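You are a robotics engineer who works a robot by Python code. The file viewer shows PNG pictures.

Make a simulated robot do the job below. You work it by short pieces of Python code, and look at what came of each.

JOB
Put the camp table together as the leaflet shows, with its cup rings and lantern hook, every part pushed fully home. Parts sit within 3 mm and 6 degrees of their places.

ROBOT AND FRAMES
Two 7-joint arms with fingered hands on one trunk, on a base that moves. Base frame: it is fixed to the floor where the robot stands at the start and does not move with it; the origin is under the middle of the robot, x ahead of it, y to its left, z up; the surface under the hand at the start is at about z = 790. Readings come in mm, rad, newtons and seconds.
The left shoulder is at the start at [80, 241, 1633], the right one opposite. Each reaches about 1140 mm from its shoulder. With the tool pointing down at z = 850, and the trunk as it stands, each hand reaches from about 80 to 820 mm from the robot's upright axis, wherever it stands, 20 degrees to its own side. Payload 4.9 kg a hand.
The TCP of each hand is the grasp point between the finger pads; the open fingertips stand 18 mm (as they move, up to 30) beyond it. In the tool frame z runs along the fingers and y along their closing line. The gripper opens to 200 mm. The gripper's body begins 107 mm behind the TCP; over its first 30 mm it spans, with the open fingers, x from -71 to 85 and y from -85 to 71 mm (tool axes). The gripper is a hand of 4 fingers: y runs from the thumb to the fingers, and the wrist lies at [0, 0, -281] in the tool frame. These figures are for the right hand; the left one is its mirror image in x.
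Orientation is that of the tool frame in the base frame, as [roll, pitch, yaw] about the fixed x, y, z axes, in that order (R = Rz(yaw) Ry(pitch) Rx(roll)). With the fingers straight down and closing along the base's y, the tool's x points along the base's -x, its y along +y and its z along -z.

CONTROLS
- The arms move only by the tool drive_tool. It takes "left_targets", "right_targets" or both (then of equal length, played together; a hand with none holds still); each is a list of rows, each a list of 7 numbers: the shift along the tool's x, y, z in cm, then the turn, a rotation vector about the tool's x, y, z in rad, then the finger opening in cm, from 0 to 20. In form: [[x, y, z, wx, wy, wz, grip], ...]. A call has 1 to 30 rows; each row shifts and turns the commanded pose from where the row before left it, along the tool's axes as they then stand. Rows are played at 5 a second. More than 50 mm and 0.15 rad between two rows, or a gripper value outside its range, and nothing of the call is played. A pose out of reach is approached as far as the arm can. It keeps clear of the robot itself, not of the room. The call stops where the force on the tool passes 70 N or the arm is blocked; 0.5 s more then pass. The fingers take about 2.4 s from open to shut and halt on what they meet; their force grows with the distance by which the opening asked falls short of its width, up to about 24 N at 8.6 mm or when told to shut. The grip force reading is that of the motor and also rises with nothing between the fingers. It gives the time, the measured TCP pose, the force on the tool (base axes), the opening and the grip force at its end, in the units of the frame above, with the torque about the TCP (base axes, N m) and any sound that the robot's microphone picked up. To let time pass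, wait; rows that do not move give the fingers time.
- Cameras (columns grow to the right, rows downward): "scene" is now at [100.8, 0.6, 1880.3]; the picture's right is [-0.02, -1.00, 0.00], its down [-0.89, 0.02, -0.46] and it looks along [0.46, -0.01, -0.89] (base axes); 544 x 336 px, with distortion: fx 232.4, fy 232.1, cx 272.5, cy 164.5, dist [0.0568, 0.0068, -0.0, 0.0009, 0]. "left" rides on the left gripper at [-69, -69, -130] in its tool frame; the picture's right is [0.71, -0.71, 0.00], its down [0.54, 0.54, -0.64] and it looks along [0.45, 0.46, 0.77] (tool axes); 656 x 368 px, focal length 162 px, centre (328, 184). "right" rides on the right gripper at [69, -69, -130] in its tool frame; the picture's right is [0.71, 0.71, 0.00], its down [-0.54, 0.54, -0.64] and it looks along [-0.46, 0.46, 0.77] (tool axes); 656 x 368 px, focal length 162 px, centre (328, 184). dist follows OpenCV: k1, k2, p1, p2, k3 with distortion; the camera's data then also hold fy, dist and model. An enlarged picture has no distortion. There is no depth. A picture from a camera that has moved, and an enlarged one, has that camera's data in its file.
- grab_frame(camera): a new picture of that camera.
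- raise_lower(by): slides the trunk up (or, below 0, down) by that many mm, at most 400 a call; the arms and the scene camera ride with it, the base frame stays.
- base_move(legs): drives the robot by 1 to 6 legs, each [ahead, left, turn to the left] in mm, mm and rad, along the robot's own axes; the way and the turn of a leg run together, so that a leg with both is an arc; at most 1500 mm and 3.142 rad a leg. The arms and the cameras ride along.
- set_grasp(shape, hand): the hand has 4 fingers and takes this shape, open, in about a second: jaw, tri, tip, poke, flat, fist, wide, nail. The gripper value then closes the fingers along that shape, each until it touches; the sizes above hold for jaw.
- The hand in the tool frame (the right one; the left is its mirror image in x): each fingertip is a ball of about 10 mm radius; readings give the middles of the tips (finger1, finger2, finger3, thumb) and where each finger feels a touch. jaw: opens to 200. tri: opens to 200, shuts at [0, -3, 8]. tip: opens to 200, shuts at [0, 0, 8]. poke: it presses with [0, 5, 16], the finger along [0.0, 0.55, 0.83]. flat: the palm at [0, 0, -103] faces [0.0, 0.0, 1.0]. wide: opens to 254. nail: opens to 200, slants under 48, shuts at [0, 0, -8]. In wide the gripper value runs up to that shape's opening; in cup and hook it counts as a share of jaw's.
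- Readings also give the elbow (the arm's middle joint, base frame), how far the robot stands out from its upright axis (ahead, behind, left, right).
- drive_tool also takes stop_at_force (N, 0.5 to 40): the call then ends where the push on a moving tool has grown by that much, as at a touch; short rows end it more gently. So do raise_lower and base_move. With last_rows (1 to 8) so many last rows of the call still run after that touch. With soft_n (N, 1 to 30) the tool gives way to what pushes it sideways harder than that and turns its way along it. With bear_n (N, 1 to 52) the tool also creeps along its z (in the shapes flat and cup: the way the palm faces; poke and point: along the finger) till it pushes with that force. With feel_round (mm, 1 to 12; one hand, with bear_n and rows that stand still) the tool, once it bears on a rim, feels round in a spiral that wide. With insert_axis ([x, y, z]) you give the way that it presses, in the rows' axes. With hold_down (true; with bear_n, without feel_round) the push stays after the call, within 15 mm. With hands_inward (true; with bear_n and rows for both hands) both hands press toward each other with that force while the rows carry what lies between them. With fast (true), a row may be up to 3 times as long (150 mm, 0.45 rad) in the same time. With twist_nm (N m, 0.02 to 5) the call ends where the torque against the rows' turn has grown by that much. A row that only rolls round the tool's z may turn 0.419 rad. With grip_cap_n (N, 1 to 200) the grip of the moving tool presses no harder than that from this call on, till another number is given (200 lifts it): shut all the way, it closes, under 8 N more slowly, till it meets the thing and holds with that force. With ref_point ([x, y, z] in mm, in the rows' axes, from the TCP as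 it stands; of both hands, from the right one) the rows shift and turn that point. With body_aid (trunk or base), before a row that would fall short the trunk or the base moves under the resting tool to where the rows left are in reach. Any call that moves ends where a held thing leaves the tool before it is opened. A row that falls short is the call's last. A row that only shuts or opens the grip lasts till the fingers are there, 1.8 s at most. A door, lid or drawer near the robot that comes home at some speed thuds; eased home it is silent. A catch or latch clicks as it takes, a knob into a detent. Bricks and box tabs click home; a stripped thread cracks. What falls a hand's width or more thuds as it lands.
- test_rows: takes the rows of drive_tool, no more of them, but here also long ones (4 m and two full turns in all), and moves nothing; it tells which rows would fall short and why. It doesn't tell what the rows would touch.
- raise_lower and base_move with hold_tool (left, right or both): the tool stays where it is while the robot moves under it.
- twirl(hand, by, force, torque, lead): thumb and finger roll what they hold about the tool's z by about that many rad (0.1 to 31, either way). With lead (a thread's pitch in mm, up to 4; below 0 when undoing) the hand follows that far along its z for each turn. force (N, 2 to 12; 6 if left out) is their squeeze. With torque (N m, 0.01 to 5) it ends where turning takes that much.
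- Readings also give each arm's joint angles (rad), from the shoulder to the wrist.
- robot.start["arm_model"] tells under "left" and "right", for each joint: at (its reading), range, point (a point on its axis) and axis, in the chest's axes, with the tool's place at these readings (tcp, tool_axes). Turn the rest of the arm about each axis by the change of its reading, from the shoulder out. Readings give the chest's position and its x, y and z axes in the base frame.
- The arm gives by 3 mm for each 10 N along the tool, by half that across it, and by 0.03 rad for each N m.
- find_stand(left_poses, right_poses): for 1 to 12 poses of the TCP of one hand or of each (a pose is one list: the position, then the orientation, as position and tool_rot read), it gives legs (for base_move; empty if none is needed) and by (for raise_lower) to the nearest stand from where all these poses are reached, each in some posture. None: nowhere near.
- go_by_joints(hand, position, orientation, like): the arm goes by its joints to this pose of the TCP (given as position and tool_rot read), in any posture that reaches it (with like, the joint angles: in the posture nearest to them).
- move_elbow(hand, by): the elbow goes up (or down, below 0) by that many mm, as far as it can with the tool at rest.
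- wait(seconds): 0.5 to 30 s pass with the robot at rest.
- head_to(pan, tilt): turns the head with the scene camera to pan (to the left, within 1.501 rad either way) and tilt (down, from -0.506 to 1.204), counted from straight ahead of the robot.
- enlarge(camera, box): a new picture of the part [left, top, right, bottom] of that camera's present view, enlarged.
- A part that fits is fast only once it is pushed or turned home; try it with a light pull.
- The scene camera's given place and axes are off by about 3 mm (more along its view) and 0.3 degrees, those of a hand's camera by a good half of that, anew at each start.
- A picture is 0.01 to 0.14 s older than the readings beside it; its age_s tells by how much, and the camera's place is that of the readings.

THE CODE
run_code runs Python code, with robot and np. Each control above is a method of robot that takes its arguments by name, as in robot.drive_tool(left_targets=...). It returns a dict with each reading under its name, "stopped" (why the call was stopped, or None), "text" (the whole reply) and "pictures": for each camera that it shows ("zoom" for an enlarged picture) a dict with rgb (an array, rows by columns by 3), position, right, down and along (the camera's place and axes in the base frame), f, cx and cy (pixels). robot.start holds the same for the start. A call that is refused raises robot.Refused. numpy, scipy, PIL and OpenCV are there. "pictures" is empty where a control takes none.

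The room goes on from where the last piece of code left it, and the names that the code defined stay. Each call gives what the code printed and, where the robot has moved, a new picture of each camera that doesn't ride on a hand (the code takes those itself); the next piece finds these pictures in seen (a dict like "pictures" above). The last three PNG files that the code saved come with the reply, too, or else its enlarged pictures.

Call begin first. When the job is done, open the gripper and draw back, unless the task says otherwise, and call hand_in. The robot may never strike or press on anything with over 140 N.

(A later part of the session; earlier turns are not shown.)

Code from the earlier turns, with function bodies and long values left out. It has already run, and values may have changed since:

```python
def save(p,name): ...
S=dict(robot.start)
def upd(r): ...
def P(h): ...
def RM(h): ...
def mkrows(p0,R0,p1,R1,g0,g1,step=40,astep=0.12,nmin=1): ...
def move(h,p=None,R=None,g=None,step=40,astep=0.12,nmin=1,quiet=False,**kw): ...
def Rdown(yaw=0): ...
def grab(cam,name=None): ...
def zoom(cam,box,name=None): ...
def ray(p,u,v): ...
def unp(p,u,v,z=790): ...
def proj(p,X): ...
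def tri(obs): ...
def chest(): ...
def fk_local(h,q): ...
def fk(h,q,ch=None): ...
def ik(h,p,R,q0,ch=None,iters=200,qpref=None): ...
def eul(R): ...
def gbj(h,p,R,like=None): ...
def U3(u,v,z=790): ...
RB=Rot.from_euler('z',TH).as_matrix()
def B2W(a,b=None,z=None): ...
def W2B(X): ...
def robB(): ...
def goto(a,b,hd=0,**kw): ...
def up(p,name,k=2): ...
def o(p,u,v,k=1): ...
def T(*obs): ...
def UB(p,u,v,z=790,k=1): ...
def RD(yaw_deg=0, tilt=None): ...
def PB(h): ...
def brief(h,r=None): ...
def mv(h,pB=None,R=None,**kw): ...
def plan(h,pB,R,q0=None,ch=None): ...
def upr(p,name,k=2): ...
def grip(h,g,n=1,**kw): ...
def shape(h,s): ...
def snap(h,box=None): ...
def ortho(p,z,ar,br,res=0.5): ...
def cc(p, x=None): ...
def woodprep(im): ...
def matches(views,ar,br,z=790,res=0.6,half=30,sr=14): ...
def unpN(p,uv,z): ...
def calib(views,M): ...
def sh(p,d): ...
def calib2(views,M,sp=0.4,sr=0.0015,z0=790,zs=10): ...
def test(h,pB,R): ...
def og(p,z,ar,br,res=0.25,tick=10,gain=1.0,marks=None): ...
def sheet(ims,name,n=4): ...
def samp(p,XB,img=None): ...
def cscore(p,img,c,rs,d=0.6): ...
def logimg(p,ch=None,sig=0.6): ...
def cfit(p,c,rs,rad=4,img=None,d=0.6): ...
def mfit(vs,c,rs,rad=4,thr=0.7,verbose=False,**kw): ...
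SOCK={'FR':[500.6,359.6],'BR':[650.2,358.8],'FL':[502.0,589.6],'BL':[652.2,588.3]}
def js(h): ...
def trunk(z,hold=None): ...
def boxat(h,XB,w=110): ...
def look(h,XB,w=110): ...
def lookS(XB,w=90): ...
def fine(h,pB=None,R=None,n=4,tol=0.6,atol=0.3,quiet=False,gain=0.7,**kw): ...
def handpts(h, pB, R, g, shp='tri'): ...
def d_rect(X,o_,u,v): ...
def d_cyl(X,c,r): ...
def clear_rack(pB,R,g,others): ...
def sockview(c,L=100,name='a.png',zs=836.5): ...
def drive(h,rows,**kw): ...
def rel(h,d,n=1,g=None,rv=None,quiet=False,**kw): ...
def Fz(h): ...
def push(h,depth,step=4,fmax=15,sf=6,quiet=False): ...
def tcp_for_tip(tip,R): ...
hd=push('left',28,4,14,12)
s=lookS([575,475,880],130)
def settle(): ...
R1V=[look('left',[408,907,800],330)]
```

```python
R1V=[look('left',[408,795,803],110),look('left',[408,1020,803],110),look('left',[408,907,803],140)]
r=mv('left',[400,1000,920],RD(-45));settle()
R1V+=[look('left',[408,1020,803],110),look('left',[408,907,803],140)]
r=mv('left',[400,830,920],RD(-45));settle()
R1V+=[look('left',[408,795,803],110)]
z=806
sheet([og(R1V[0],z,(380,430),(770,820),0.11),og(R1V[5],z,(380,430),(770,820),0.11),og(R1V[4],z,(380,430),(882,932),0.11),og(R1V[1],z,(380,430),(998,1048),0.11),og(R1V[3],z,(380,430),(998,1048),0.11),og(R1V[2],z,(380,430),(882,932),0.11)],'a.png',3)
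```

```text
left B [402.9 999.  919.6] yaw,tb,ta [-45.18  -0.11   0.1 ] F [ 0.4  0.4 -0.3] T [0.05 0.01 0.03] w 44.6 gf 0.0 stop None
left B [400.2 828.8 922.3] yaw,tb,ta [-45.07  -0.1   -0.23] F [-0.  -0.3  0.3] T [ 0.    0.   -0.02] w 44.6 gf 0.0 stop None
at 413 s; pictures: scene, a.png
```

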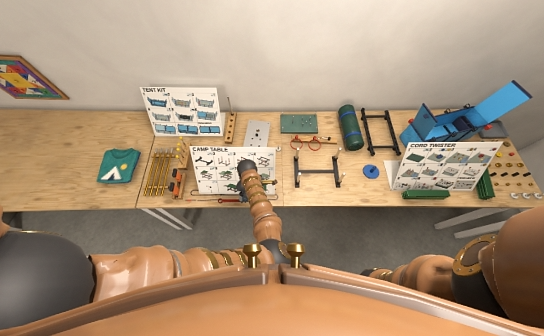

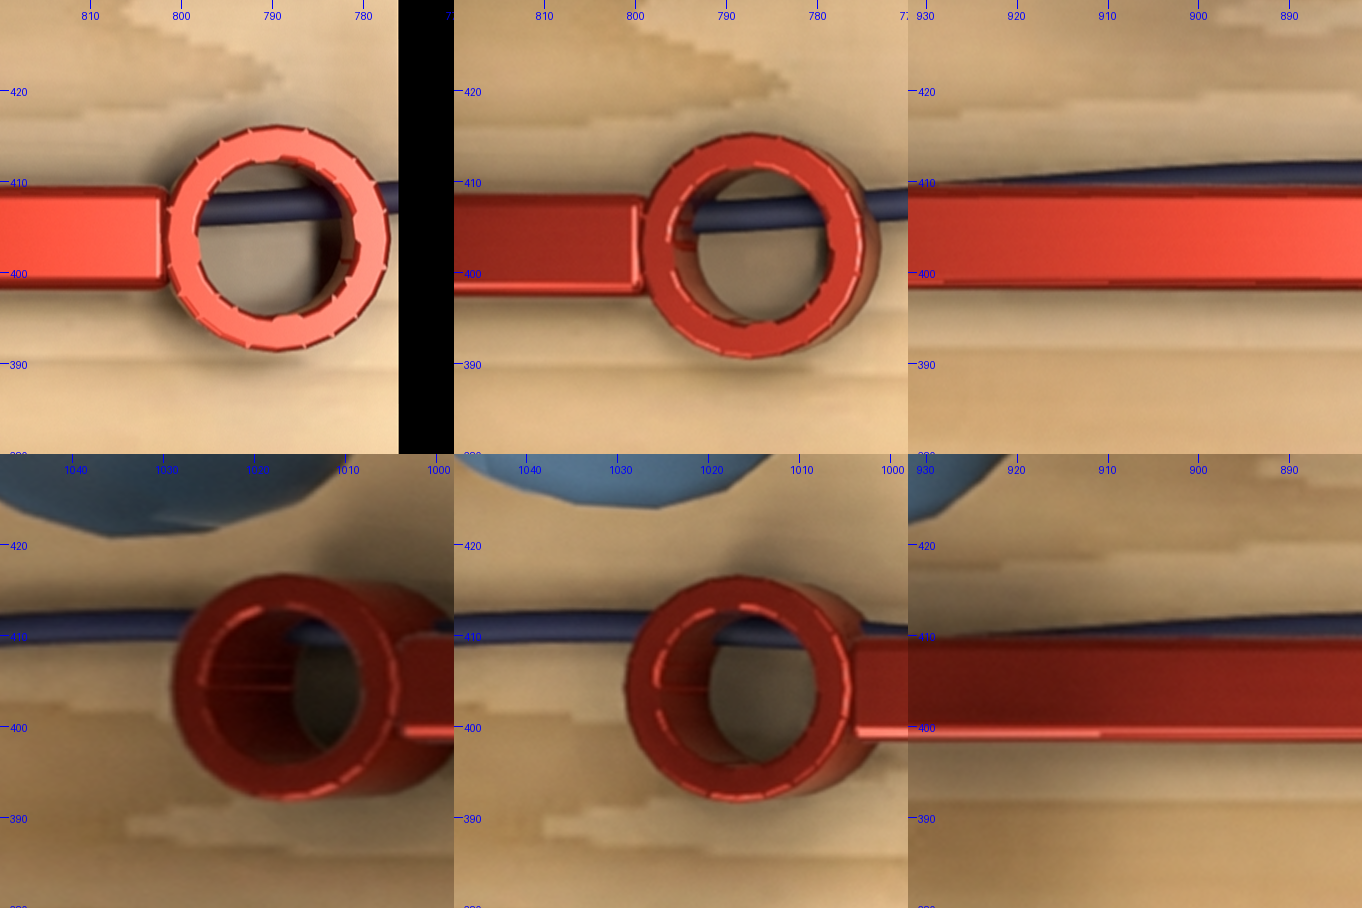

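```python
Rr=RD(-45.2)
grip('left',4.0,2)
r=mv('left',[403.8,903,870],Rr);settle()
r=mv('left',[403.8,903,830],Rr,stop_at_force=3);settle();brief('left')
v=look('left',[404,903,803],200);up(v,'a.png',2)
for i in range(12):
    r=rel('left',[0,0,-2],1,stop_at_force=2.5,quiet=True)
    print(PB('left').round(1),S['left_ft_force'],S.get('left_touch') if 'left_touch' in r else '')
    if r['stopped'] or Fz('left')>2: break
```

```text
left B [402.5 902.1 871.3] yaw,tb,ta [-45.13   0.02  -0.27] F [-0.5  0.7  0.1] T [ 0.01  0.01 -0.01] w 40.6 gf 0.0 stop None
left B [403.3 902.  829.3] yaw,tb,ta [-45.07   0.14   0.35] F [ 0.3 -0.6  0.2] T [ 0.01 -0.02  0.  ] w 40.6 gf 0.0 stop None
left B [403.3 901.9 829.5] yaw,tb,ta [-45.07   0.06   0.43] F [-0.2 -0.4 -0.1] T [ 0.02 -0.02 -0.01] w 40.6 gf 0.0 stop None
[404.3 902.2 827. ] [0.2, 0.3, -0.6] 
[403.7 903.2 824.4] [0.0, 0.3, -0.1] 
[402.7 903.8 821.2] [-0.3, 0.9, 0.4] [None, [1.0, 28.5, 20.1], None, None]
[402.9 904.3 821.2] [-0.5, 0.6, -0.1]
at 421 s; pictures: scene, a.png
```

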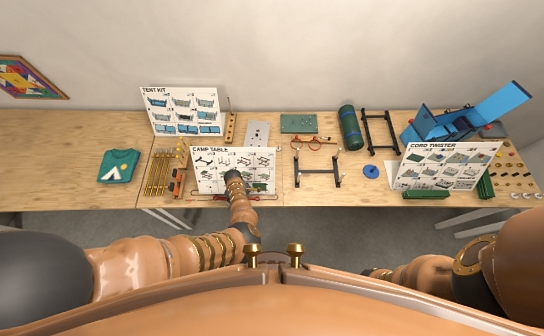

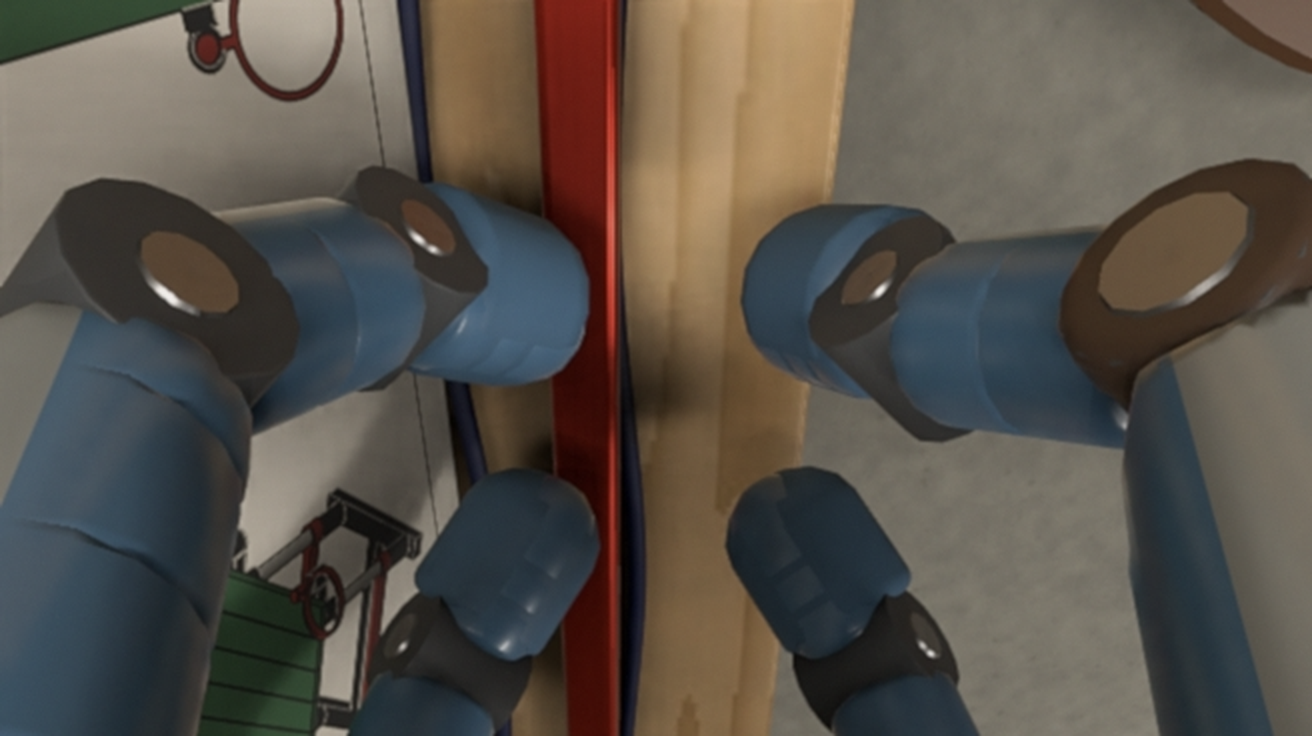

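```python
r=rel('left',[0,0,60],3)
r=mv('left',[400,903,920],RD(-45));settle()
R1V=[look('left',[418,795,803],130),look('left',[418,1020,803],110),look('left',[418,907,803],180)]
z=804
sheet([og(R1V[0],z,(385,455),(760,830),0.15),og(R1V[2],z,(385,455),(870,940),0.15),og(R1V[1],z,(385,455),(985,1055),0.15)][::-1],'a.png',3)
s=lookS([420,910,800],100);up(s,'b.png',2)
```

```text
left B [403.6 902.9 879.6] yaw,tb,ta [-44.96   0.18   0.47] F [-0.6 -0.7 -0.2] T [ 0.02 -0.02 -0.02] w 40.6 gf 0.0 stop None
left B [400.2 905.1 921.5] yaw,tb,ta [-45.07   0.02  -0.27] F [ 0.2 -0.6  0.2] T [-0.01 -0.03 -0.05] w 40.6 gf 0.0 stop None
at 424 s; pictures: scene, a.png, b.png
```

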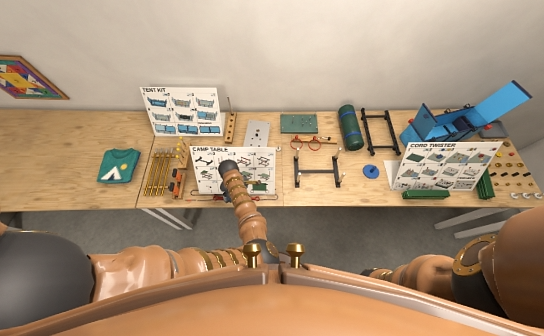

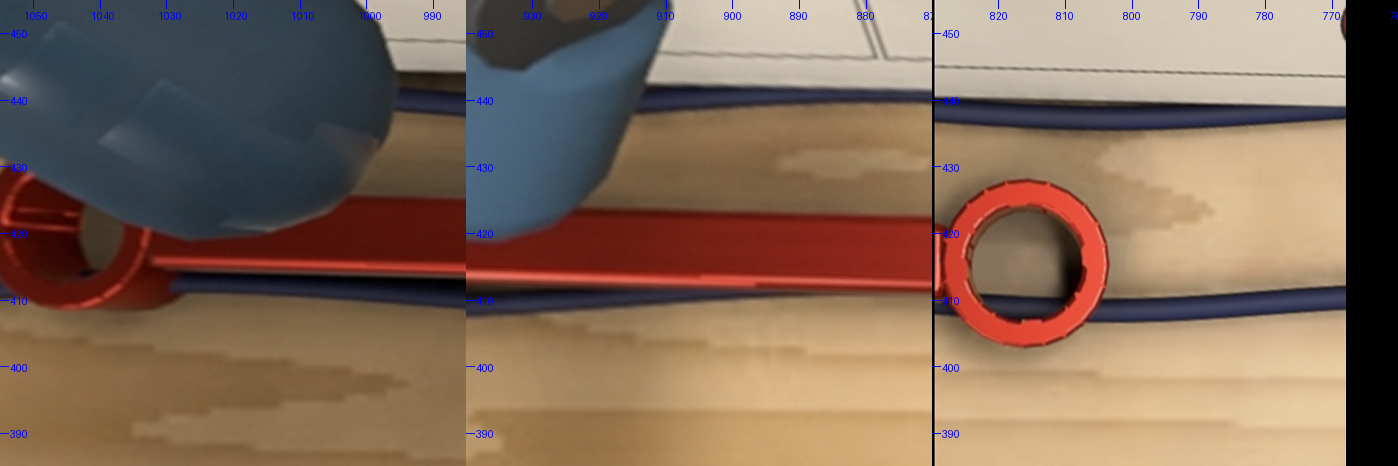

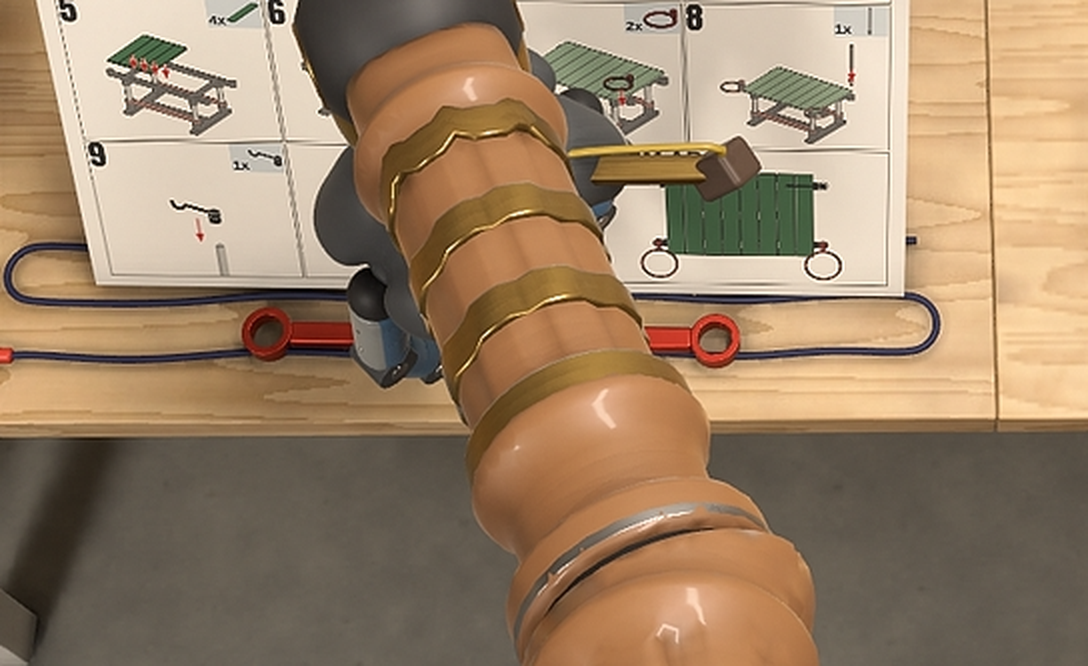

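```python
r=mv('left',[340,860,900],RD(-135));js('left');settle()
va=look('left',[416,816,800],110);upr(va,'a.png',2)
vb=look('left',[418,930,800],260);upr(vb,'b.png',2)
```

```text
left B [341.7 860.3 900.8] yaw,tb,ta [-135.02    0.02   -0.15] F [ 1.2 -0.6 -0.9] T [-0.02  0.01  0.01] w 40.6 gf 0.0 stop None
left [-1.651, 0.59, 2.194, 1.438, -0.518, -1.124, -1.164] elbow [   1.  752. 1396.]
at 428 s; pictures: scene, a.png, b.png
```

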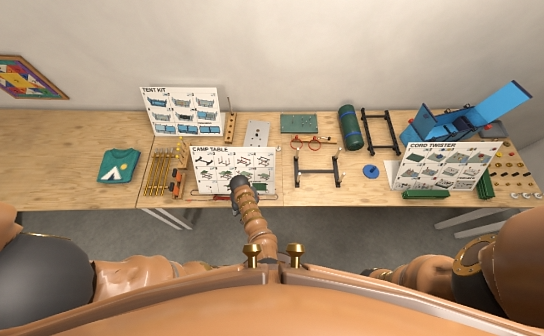

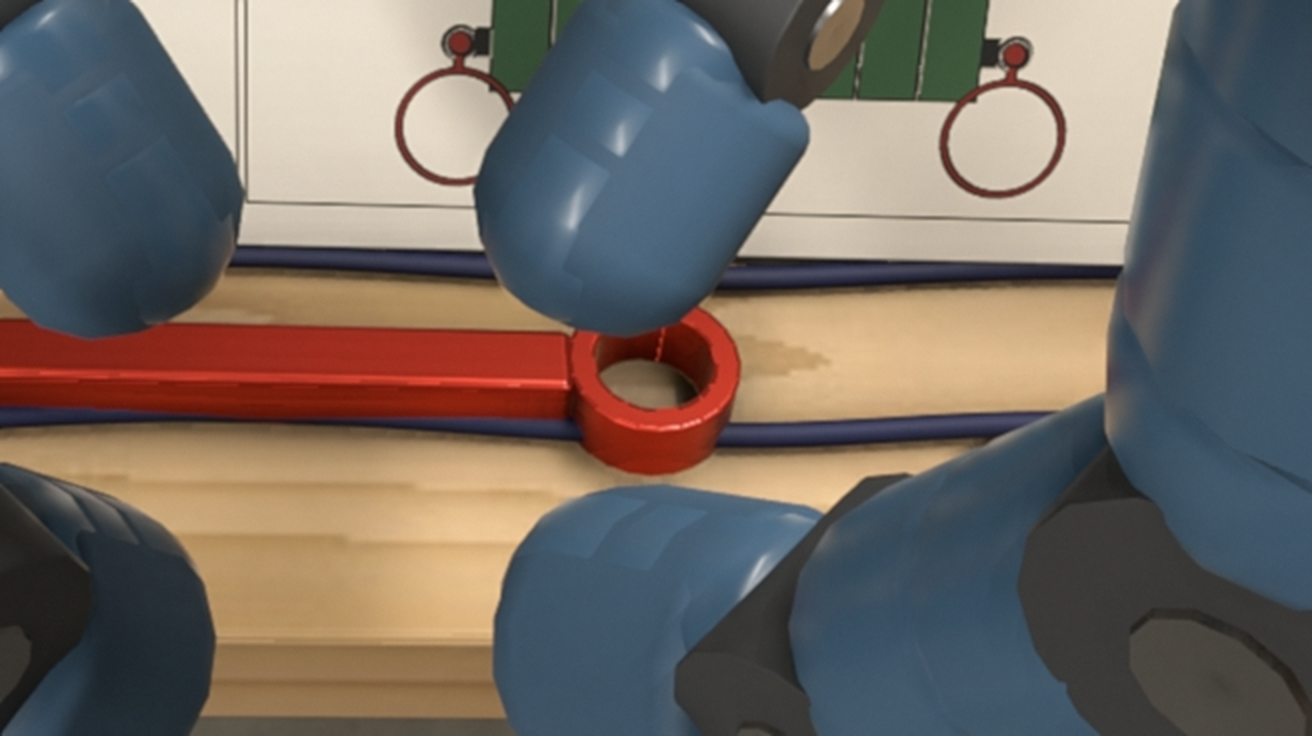

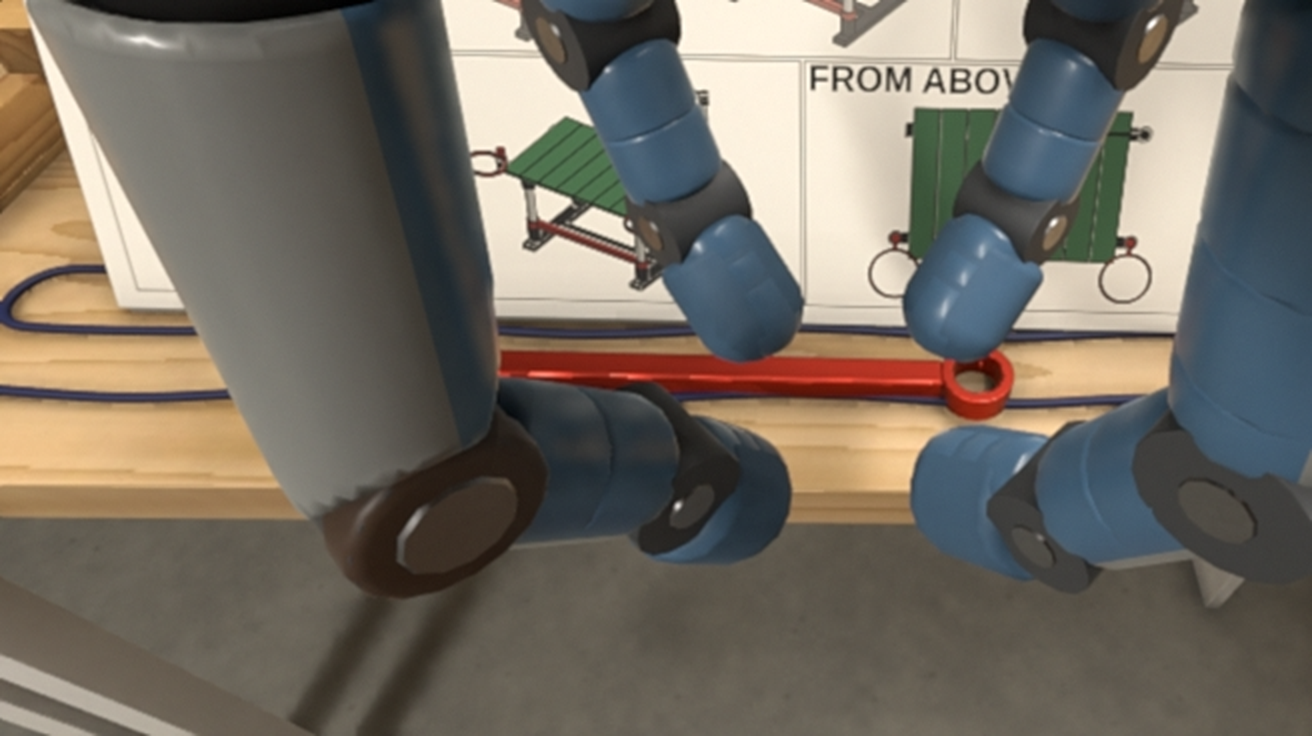

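```python
Rr=RD(-46.4)
r=mv('left',[390,930,880],Rr);settle()
r=mv('left',[397.5,930,835],Rr,stop_at_force=3);settle();brief('left')
v=look('left',[418,930,803],200);up(v,'a.png',2)
v2=look('left',[415,816,803],130)
sheet([og(v2,802,(385,455),(780,850),0.15),og(v,802,(385,455),(870,990),0.15)][::-1],'b.png',3)
```

```text
left B [390.3 929.9 879.2] yaw,tb,ta [-46.79  -0.14  -0.02] F [-0.4 -0.4  0.5] T [-0.01 -0.02  0.  ] w 40.6 gf 0.0 stop None
left B [397.2 929.3 836.4] yaw,tb,ta [-46.84   0.14   0.1 ] F [-0.2 -0.8 -0.2] T [ 0.03 -0.   -0.02] w 40.6 gf 0.1 stop None
left B [397.1 929.2 836.5] yaw,tb,ta [-46.84   0.06   0.02] F [ 1.  -0.3 -0.1] T [-0.02  0.02  0.01] w 40.6 gf 0.1 stop None
at 435 s; pictures: scene, a.png, b.png
```

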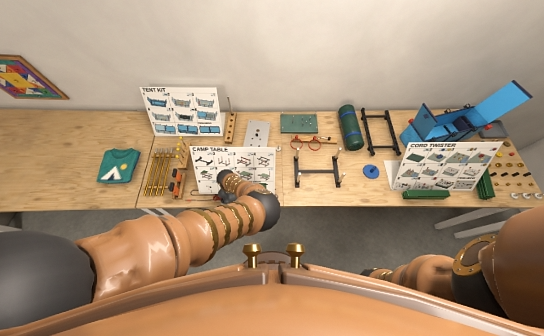

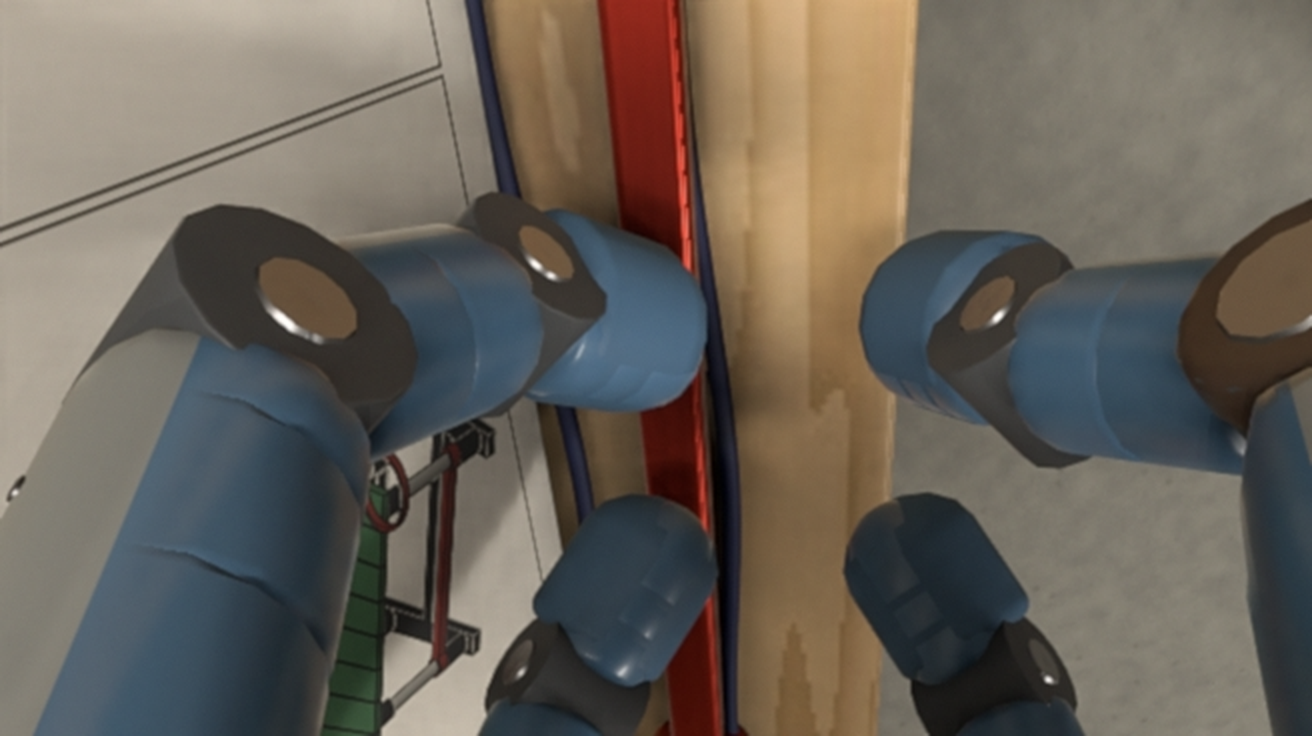

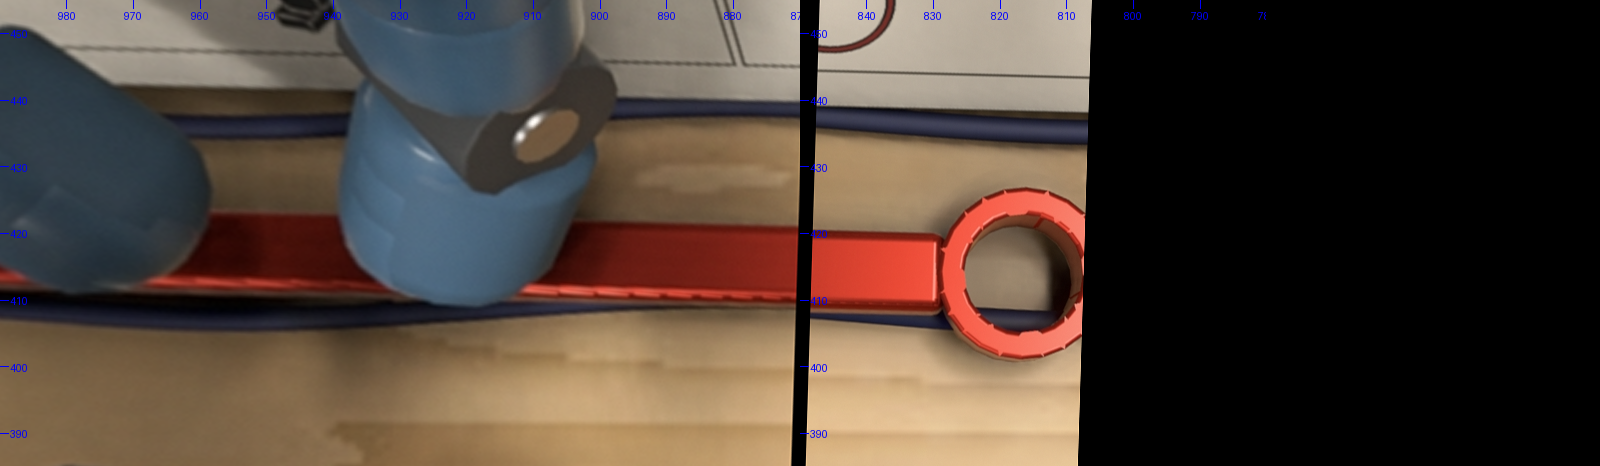

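```python
js('left')
r=rel('left',[-1,0,-10],2,stop_at_force=2.5)
for i in range(8):
    r=rel('left',[0,0,-1.5],1,stop_at_force=3,quiet=True)
    print(PB('left').round(1),S['left_ft_force'],S.get('left_touch') if 'left_touch' in r else '',r['stopped'])
    if Fz('left')>2.5: break
r=rel('left',[-15,0,0],5,stop_at_force=8);print(r.get('left_touch'))
r=rel('left',[0,0,25],2);settle()
v=look('left',[403,930,803],200)
v2=look('left',[403,816,803],130)
sheet([og(v2,802,(370,440),(780,850),0.15),og(v,802,(370,440),(870,990),0.15)][::-1],'b.png',3)
```

```text
left [-0.969, 0.723, 2.22, 1.094, -0.827, -0.796, 0.023] elbow [ 167.  772. 1424.]
left B [396.2 930.  826.1] yaw,tb,ta [-46.84  -0.03   0.1 ] F [-0.6  0.2  0.8] T [ 0.03 -0.03 -0.01] w 40.6 gf 0.0 stop None
[394.9 931.1 825.7] [-0.1, -0.1, 0.3]  None
[395.1 930.9 823.8] [-1.2, 0.3, -0.5]  None
[395.5 930.9 821.1] [0.2, 0.3, 0.2]  None
[396.  930.7 821.1] [0.9, 0.6, 1.1] [[-27.3, -0.7, 18.7], None, None, None] None
[396.  930.9 821.6] [0.2, 0.2, 2.9] [[-27.2, -1.3, 18.9], None, None, None] stopped in row 1 (left hand): the force on the tool changed by as much as was asked; the commanded pose now lies on the row's line, as far along as the tool got
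left B [380.7 930.6 820.5] yaw,tb,ta [-46.67   0.01   0.15] F [ 0.   0.  -0.2] T [0.04 0.01 0.02] w 40.7 gf 0.0 stop None
None
left B [379.6 928.4 845.5] yaw,tb,ta [-46.67   0.01   0.15] F [-0.2 -1.2 -0.1] T [ 0.02  0.04 -0.02] w 40.7 gf 0.3 stop None
at 442 s; pictures: scene, b.png
```

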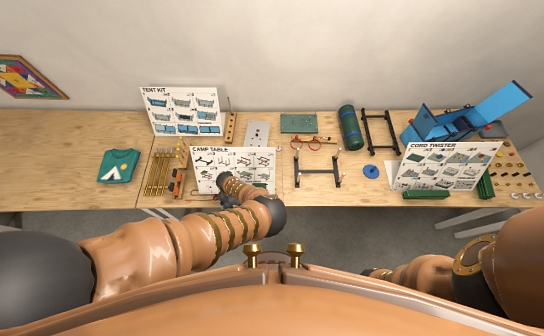

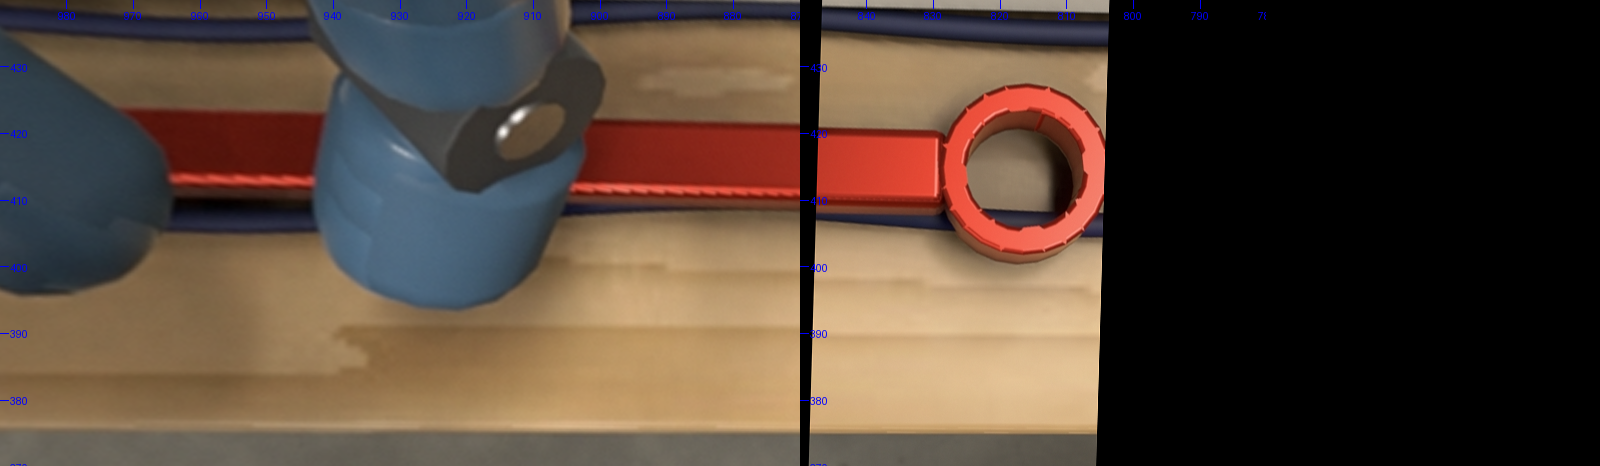

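```python
r=mv('left',[397.5,930.5,826],Rr,stop_at_force=3);settle();brief('left')
r=rel('left',[0,0,0],8,bear_n=5);print(r.get('left_touch'))
r=rel('left',[-15,0,0],10,bear_n=5);print(r.get('left_touch'))
r=rel('left',[0,0,25],2);settle()
v=look('left',[403,930,803],200)
v2=look('left',[403,816,803],130)
sheet([og(v2,802,(370,440),(780,850),0.15),og(v,802,(370,440),(870,990),0.15)][::-1],'b.png',3)
```

```text
left B [397.4 932.5 826.6] yaw,tb,ta [-46.16  -0.23   0.22] F [-0.1  0.3 -0.4] T [-0.04  0.03 -0.01] w 40.7 gf 0.1 stop None
left B [397.3 932.2 826.8] yaw,tb,ta [-46.27  -0.31   0.3 ] F [-0.5  0.6 -0.3] T [ 0.01 -0.02 -0.02] w 40.7 gf 0.2 stop None
left B [398.4 932.  821.1] yaw,tb,ta [-46.27  -0.31   0.14] F [-0.1 -1.3  5.1] T [-0.1  -0.06  0.02] w 41.0 gf 0.1 stop None
[[-26.7, -3.2, 18.7], [0.7, 26.4, 18.7], None, None]
left B [383.7 932.9 818.4] yaw,tb,ta [-46.27  -0.27   0.18] F [-1.  -0.5  0.1] T [0. 0. 0.] w 40.6 gf 0.1 stop None
None
left B [383.2 931.7 844. ] yaw,tb,ta [-46.27  -0.27   0.18] F [ 0.1 -0.2  0.1] T [0.02 0.05 0.01] w 40.6 gf 0.0 stop None
at 450 s; pictures: scene, b.png
```

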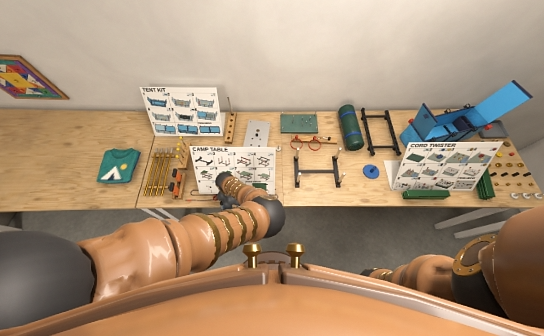

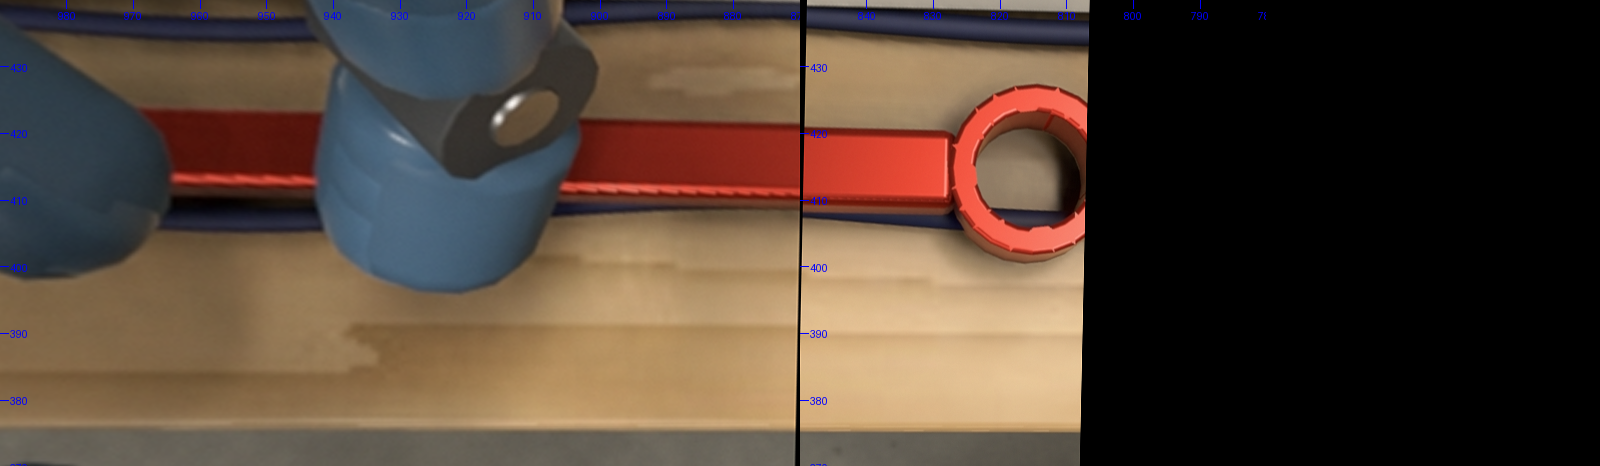

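```python
r=rel('left',[0,0,20],1)
grip('left',10,2);print(S['left_fingertips'])
r=mv('left',[393,930,835],Rr,stop_at_force=3);settle();brief('left')
v=look('left',[430,930,803],260);up(v,'a.png',2)
def tipsB(h): return PB(h)+np.array(S[h+'_fingertips'])@(RB.T@RM(h)).T
print(tipsB('left').round(1))
for i in range(8):
    r=rel('left',[0,0,-3],1,stop_at_force=2,quiet=True)
    print(PB('left').round(1),S['left_ft_force'],r.get('left_touch'),r['stopped'])
    if r['stopped'] or r.get('left_touch') or PB('left')[2]<814: break
v=look('left',[430,930,803],260);up(v,'b.png',2)
```

```text
left B [382.4 931.9 864.3] yaw,tb,ta [-46.39  -0.39   0.22] F [0.2 1.3 0. ] T [ 0.01 -0.02  0.02] w 40.6 gf 0.2 stop None
[[-59.9, 0.8, 7.3], [0.4, 60.2, 8.1], [58.9, -0.7, 8.5], [0.7, -59.6, 9.3]]
left B [392.3 931.2 834.6] yaw,tb,ta [-46.27   0.15   0.02] F [-0.1 -0.6  0. ] T [-0.03 -0.02 -0.01] w 99.7 gf 0.1 stop None
left B [392.1 931.2 834.6] yaw,tb,ta [-46.27   0.07  -0.06] F [0.3 1.2 0.6] T [ 0.02 -0.02  0.  ] w 99.7 gf 0.1 stop None
[[434.1 888.5 827.3]
 [435.3 973.1 826.4]
 [350.9 973.3 826.1]
 [348.5 890.5 825.4]]
[392.8 929.  831.5] [-0.6, 0.6, -0.4] None None
[392.5 929.2 828.4] [-0.6, -0.2, 0.4] None None
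[392.7 929.1 824.4] [-0.6, -0.6, -0.3] None None
[392.6 930.1 823.9] [0.0, 0.1, -0.1] None None
[392.6 930.7 819.7] [0.3, -0.1, -0.9] None None
[393.5 928.1 817. ] [-0.4, 0.5, -0.5] None None
[393.6 928.4 813.7] [0.4, 0.0, -0.5] None None
at 458 s; pictures: scene, a.png, b.png
```

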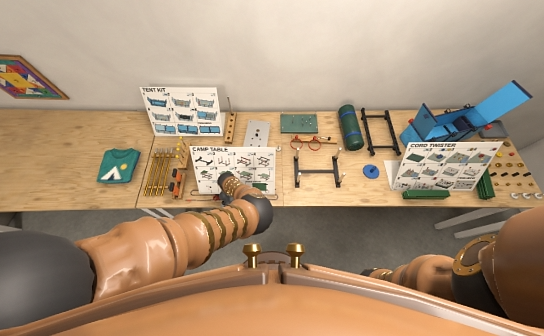

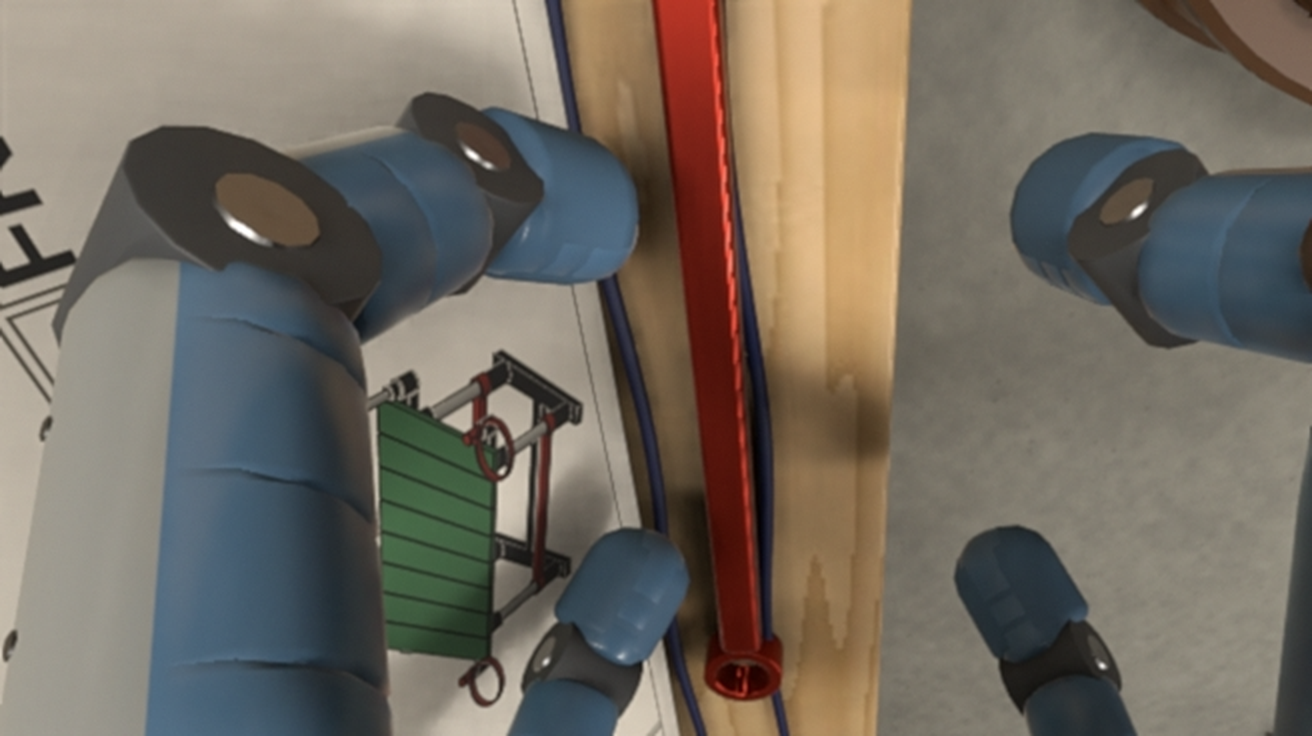

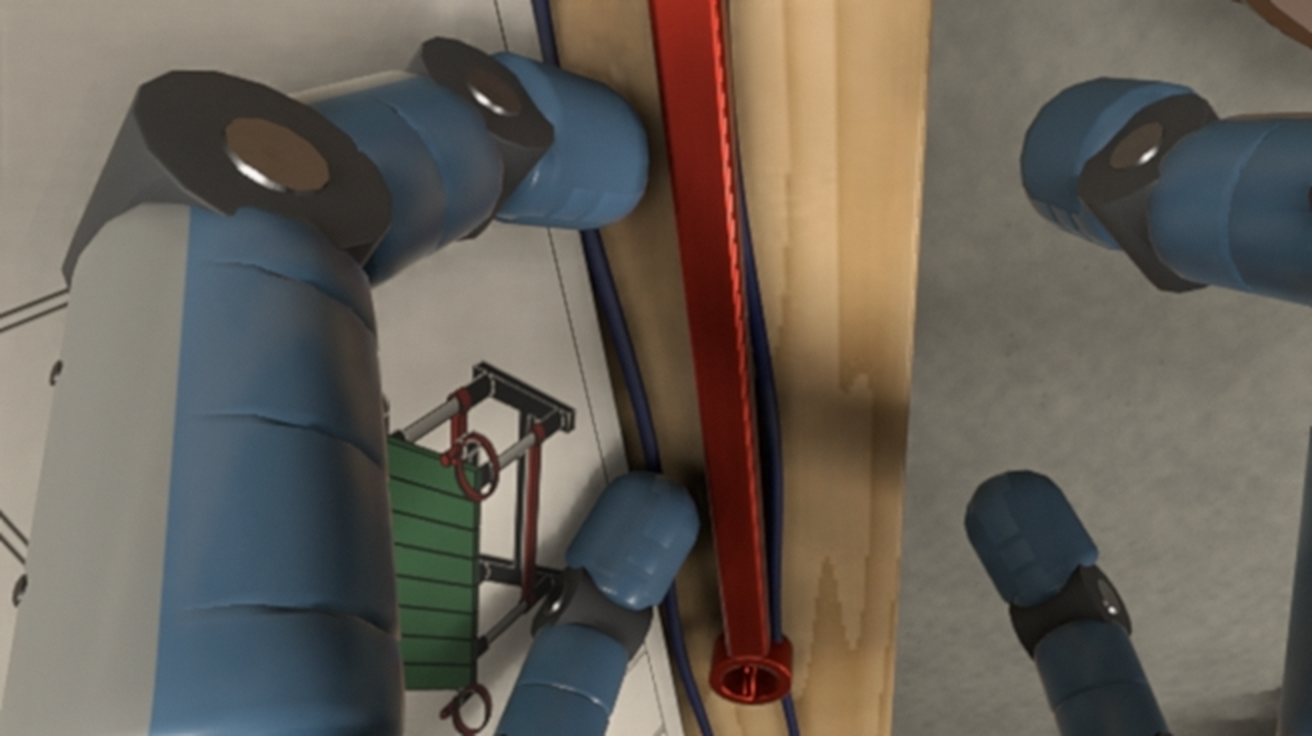

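```python
r=rel('left',[-1.5,0,-1.5],1,stop_at_force=2);print(r.get('left_touch'))
r=rel('left',[-16,0,0],8,stop_at_force=4);print(r.get('left_touch'))
r=rel('left',[3,0,0],1)
r=rel('left',[0,0,40],2)
grip('left',4,2)
r=mv('left',[402,925,880],Rr);settle()
v=look('left',[403,930,803],200)
v2=look('left',[403,816,803],130)
v3=look('left',[403,1045,803],110)
sheet([og(v2,802,(370,440),(780,850),0.15),og(v,802,(370,440),(895,965),0.15),og(v3,802,(370,440),(1010,1080),0.15)][::-1],'b.png',3)
```

```text
left B [391.3 928.9 812.2] yaw,tb,ta [-46.27   0.15   0.02] F [ 0.5 -0.3  0.3] T [ 0.01 -0.03 -0.02] w 99.7 gf 0.1 stop None
None
left B [375.7 929.2 813. ] yaw,tb,ta [-46.27   0.07  -0.06] F [ 0.8 -0.2 -0.2] T [-0.04 -0.02 -0.01] w 99.7 gf 0.1 stop None
None
left B [378.8 928.8 812.1] yaw,tb,ta [-46.27   0.15   0.02] F [ 0.2 -0.2  0.6] T [ 0.   -0.01  0.  ] w 99.7 gf 0.1 stop None
left B [378.2 929.  852.4] yaw,tb,ta [-46.27   0.02  -0.02] F [ 1.1  0.4 -0.1] T [-0.02  0.   -0.01] w 99.8 gf 0.0 stop None
left B [402.5 923.5 879.7] yaw,tb,ta [-46.27   0.15   0.02] F [-0.2 -0.3  0.8] T [-0.   -0.02 -0.01] w 38.6 gf 0.0 stop None
at 465 s; pictures: scene, b.png
```

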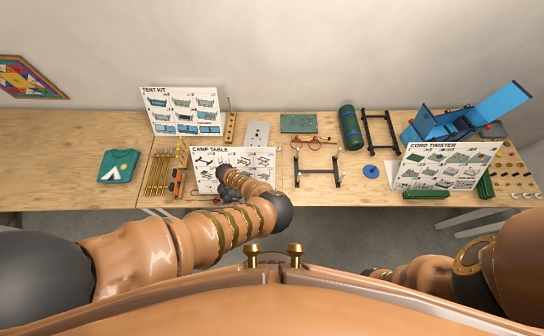

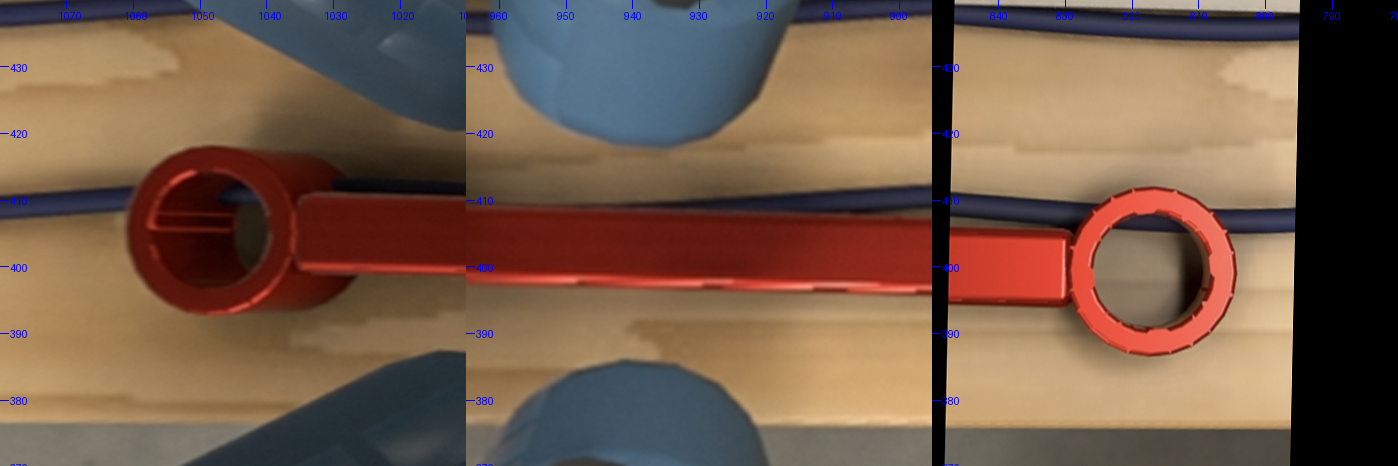

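```python
r=upd(robot.move_elbow(hand='left',by=-150));js('left');brief('left')
Rr=RD(-46.5)
settle()
r=mv('left',[402.3,931.8,832],Rr,stop_at_force=3);settle();brief('left')
v=look('left',[403,930,803],200);up(v,'a.png',2)
```

```text
left [-1.59, 0.195, 1.754, 1.26, -0.201, -1.23, 0.675] elbow [  26.  903. 1337.]
left B [402.9 924.  880.5] yaw,tb,ta [-46.27   0.15   0.02] F [-0.2  0.3  0.4] T [ 0.   -0.01 -0.02] w 38.6 gf 0.1 stop None
left B [402.2 931.8 833. ] yaw,tb,ta [-46.73   0.11  -0.02] F [0.4 0.5 1.1] T [-0.02  0.    0.02] w 38.6 gf 0.1 stop None
left B [402.3 932.1 833. ] yaw,tb,ta [-46.73   0.11  -0.02] F [-0.4 -0.1  0.6] T [0.   0.02 0.03] w 38.6 gf 0.0 stop None
at 471 s; pictures: scene, a.png
```

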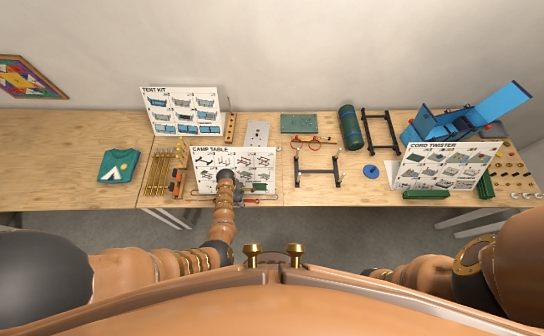

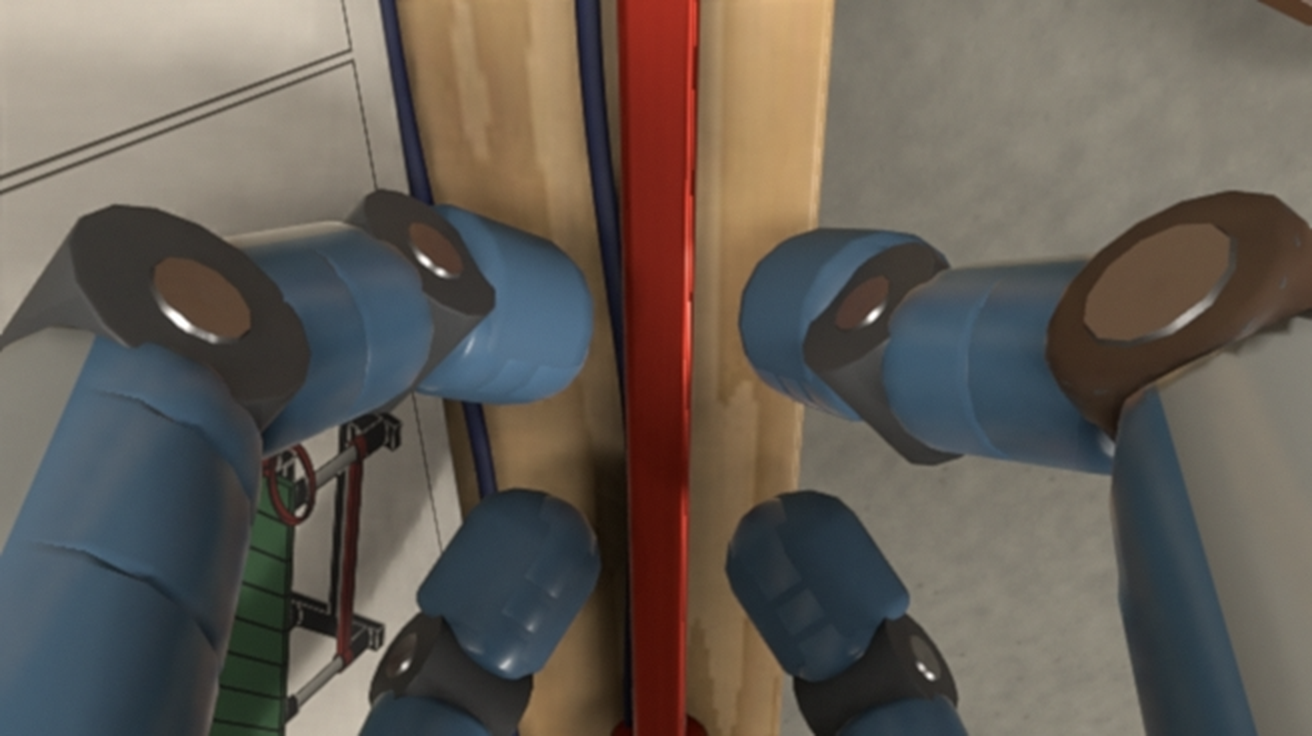

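```python
def touchdown(h,maxd=20,step=1.5,f=1.5,quiet=False):
    d=0
    while d<maxd:
        r=rel(h,[0,0,-step],1,stop_at_force=2.5,quiet=True);d+=step
        if not quiet: print('  ',PB(h).round(1),S[h+'_ft_force'],r.get(h+'_touch'),r['stopped'] and 'stop')
        if r['stopped'] or Fz(h)>f or r['short']: return r
    return r
r=rel('left',[0.7,0,-17],4,stop_at_force=2.5);assert not r['stopped']
r=touchdown('left',14)
r=grip('left',0,3);brief('left');print(r.get('left_touch'),S['left_fingertips'])
v=look('left',[403,930,803],200);up(v,'a.png',2)
r=rel('left',[0,0,30],5);print(r.get('left_touch'))
v=snap('left');up(v,'b.png',2)
```

```text
left B [404.9 932.6 816.7] yaw,tb,ta [-46.73   0.19  -0.1 ] F [-0.6  0.3 -0.6] T [-0.02  0.01  0.01] w 38.6 gf 0.0 stop None
   [404.7 931.7 815.1] [-0.2, -1.0, -0.4] None None
   [403.2 934.3 813.9] [-0.5, -0.3, -0.2] None None
   [403.5 932.6 810.2] [0.8, -0.7, -0.3] None None
   [403.3 933.4 808.7] [0.2, 0.0, 1.0] [None, [0.7, 28.0, 20.3], None, None] stop
left B [403.2 933.4 808.4] yaw,tb,ta [-46.84   0.07  -0.06] F [-0.1  0.5 -0.6] T [-0.    0.01 -0.02] w 21.4 gf 24.2 stop None
[[-9.2, 2.0, 7.8], [-1.2, 8.7, 7.0], [8.2, -3.3, 8.4], [-0.2, -10.3, 4.0]] [[-12.6, 3.0, 4.2], [-1.1, 12.9, 5.0], [13.0, -5.9, 4.0], [0.4, -14.4, 3.2]]
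left B [403.7 932.2 838.7] yaw,tb,ta [-46.67   0.19  -0.02] F [-0.1  0.4  0. ] T [ 0.04  0.01 -0.03] w 20.8 gf 23.8 stop None
[[-9.2, 0.6, 8.0], [-1.1, 10.0, 6.1], [8.0, -0.6, 7.3], [-2.1, -10.9, 5.1]]
at 478 s; pictures: scene, a.png, b.png
```

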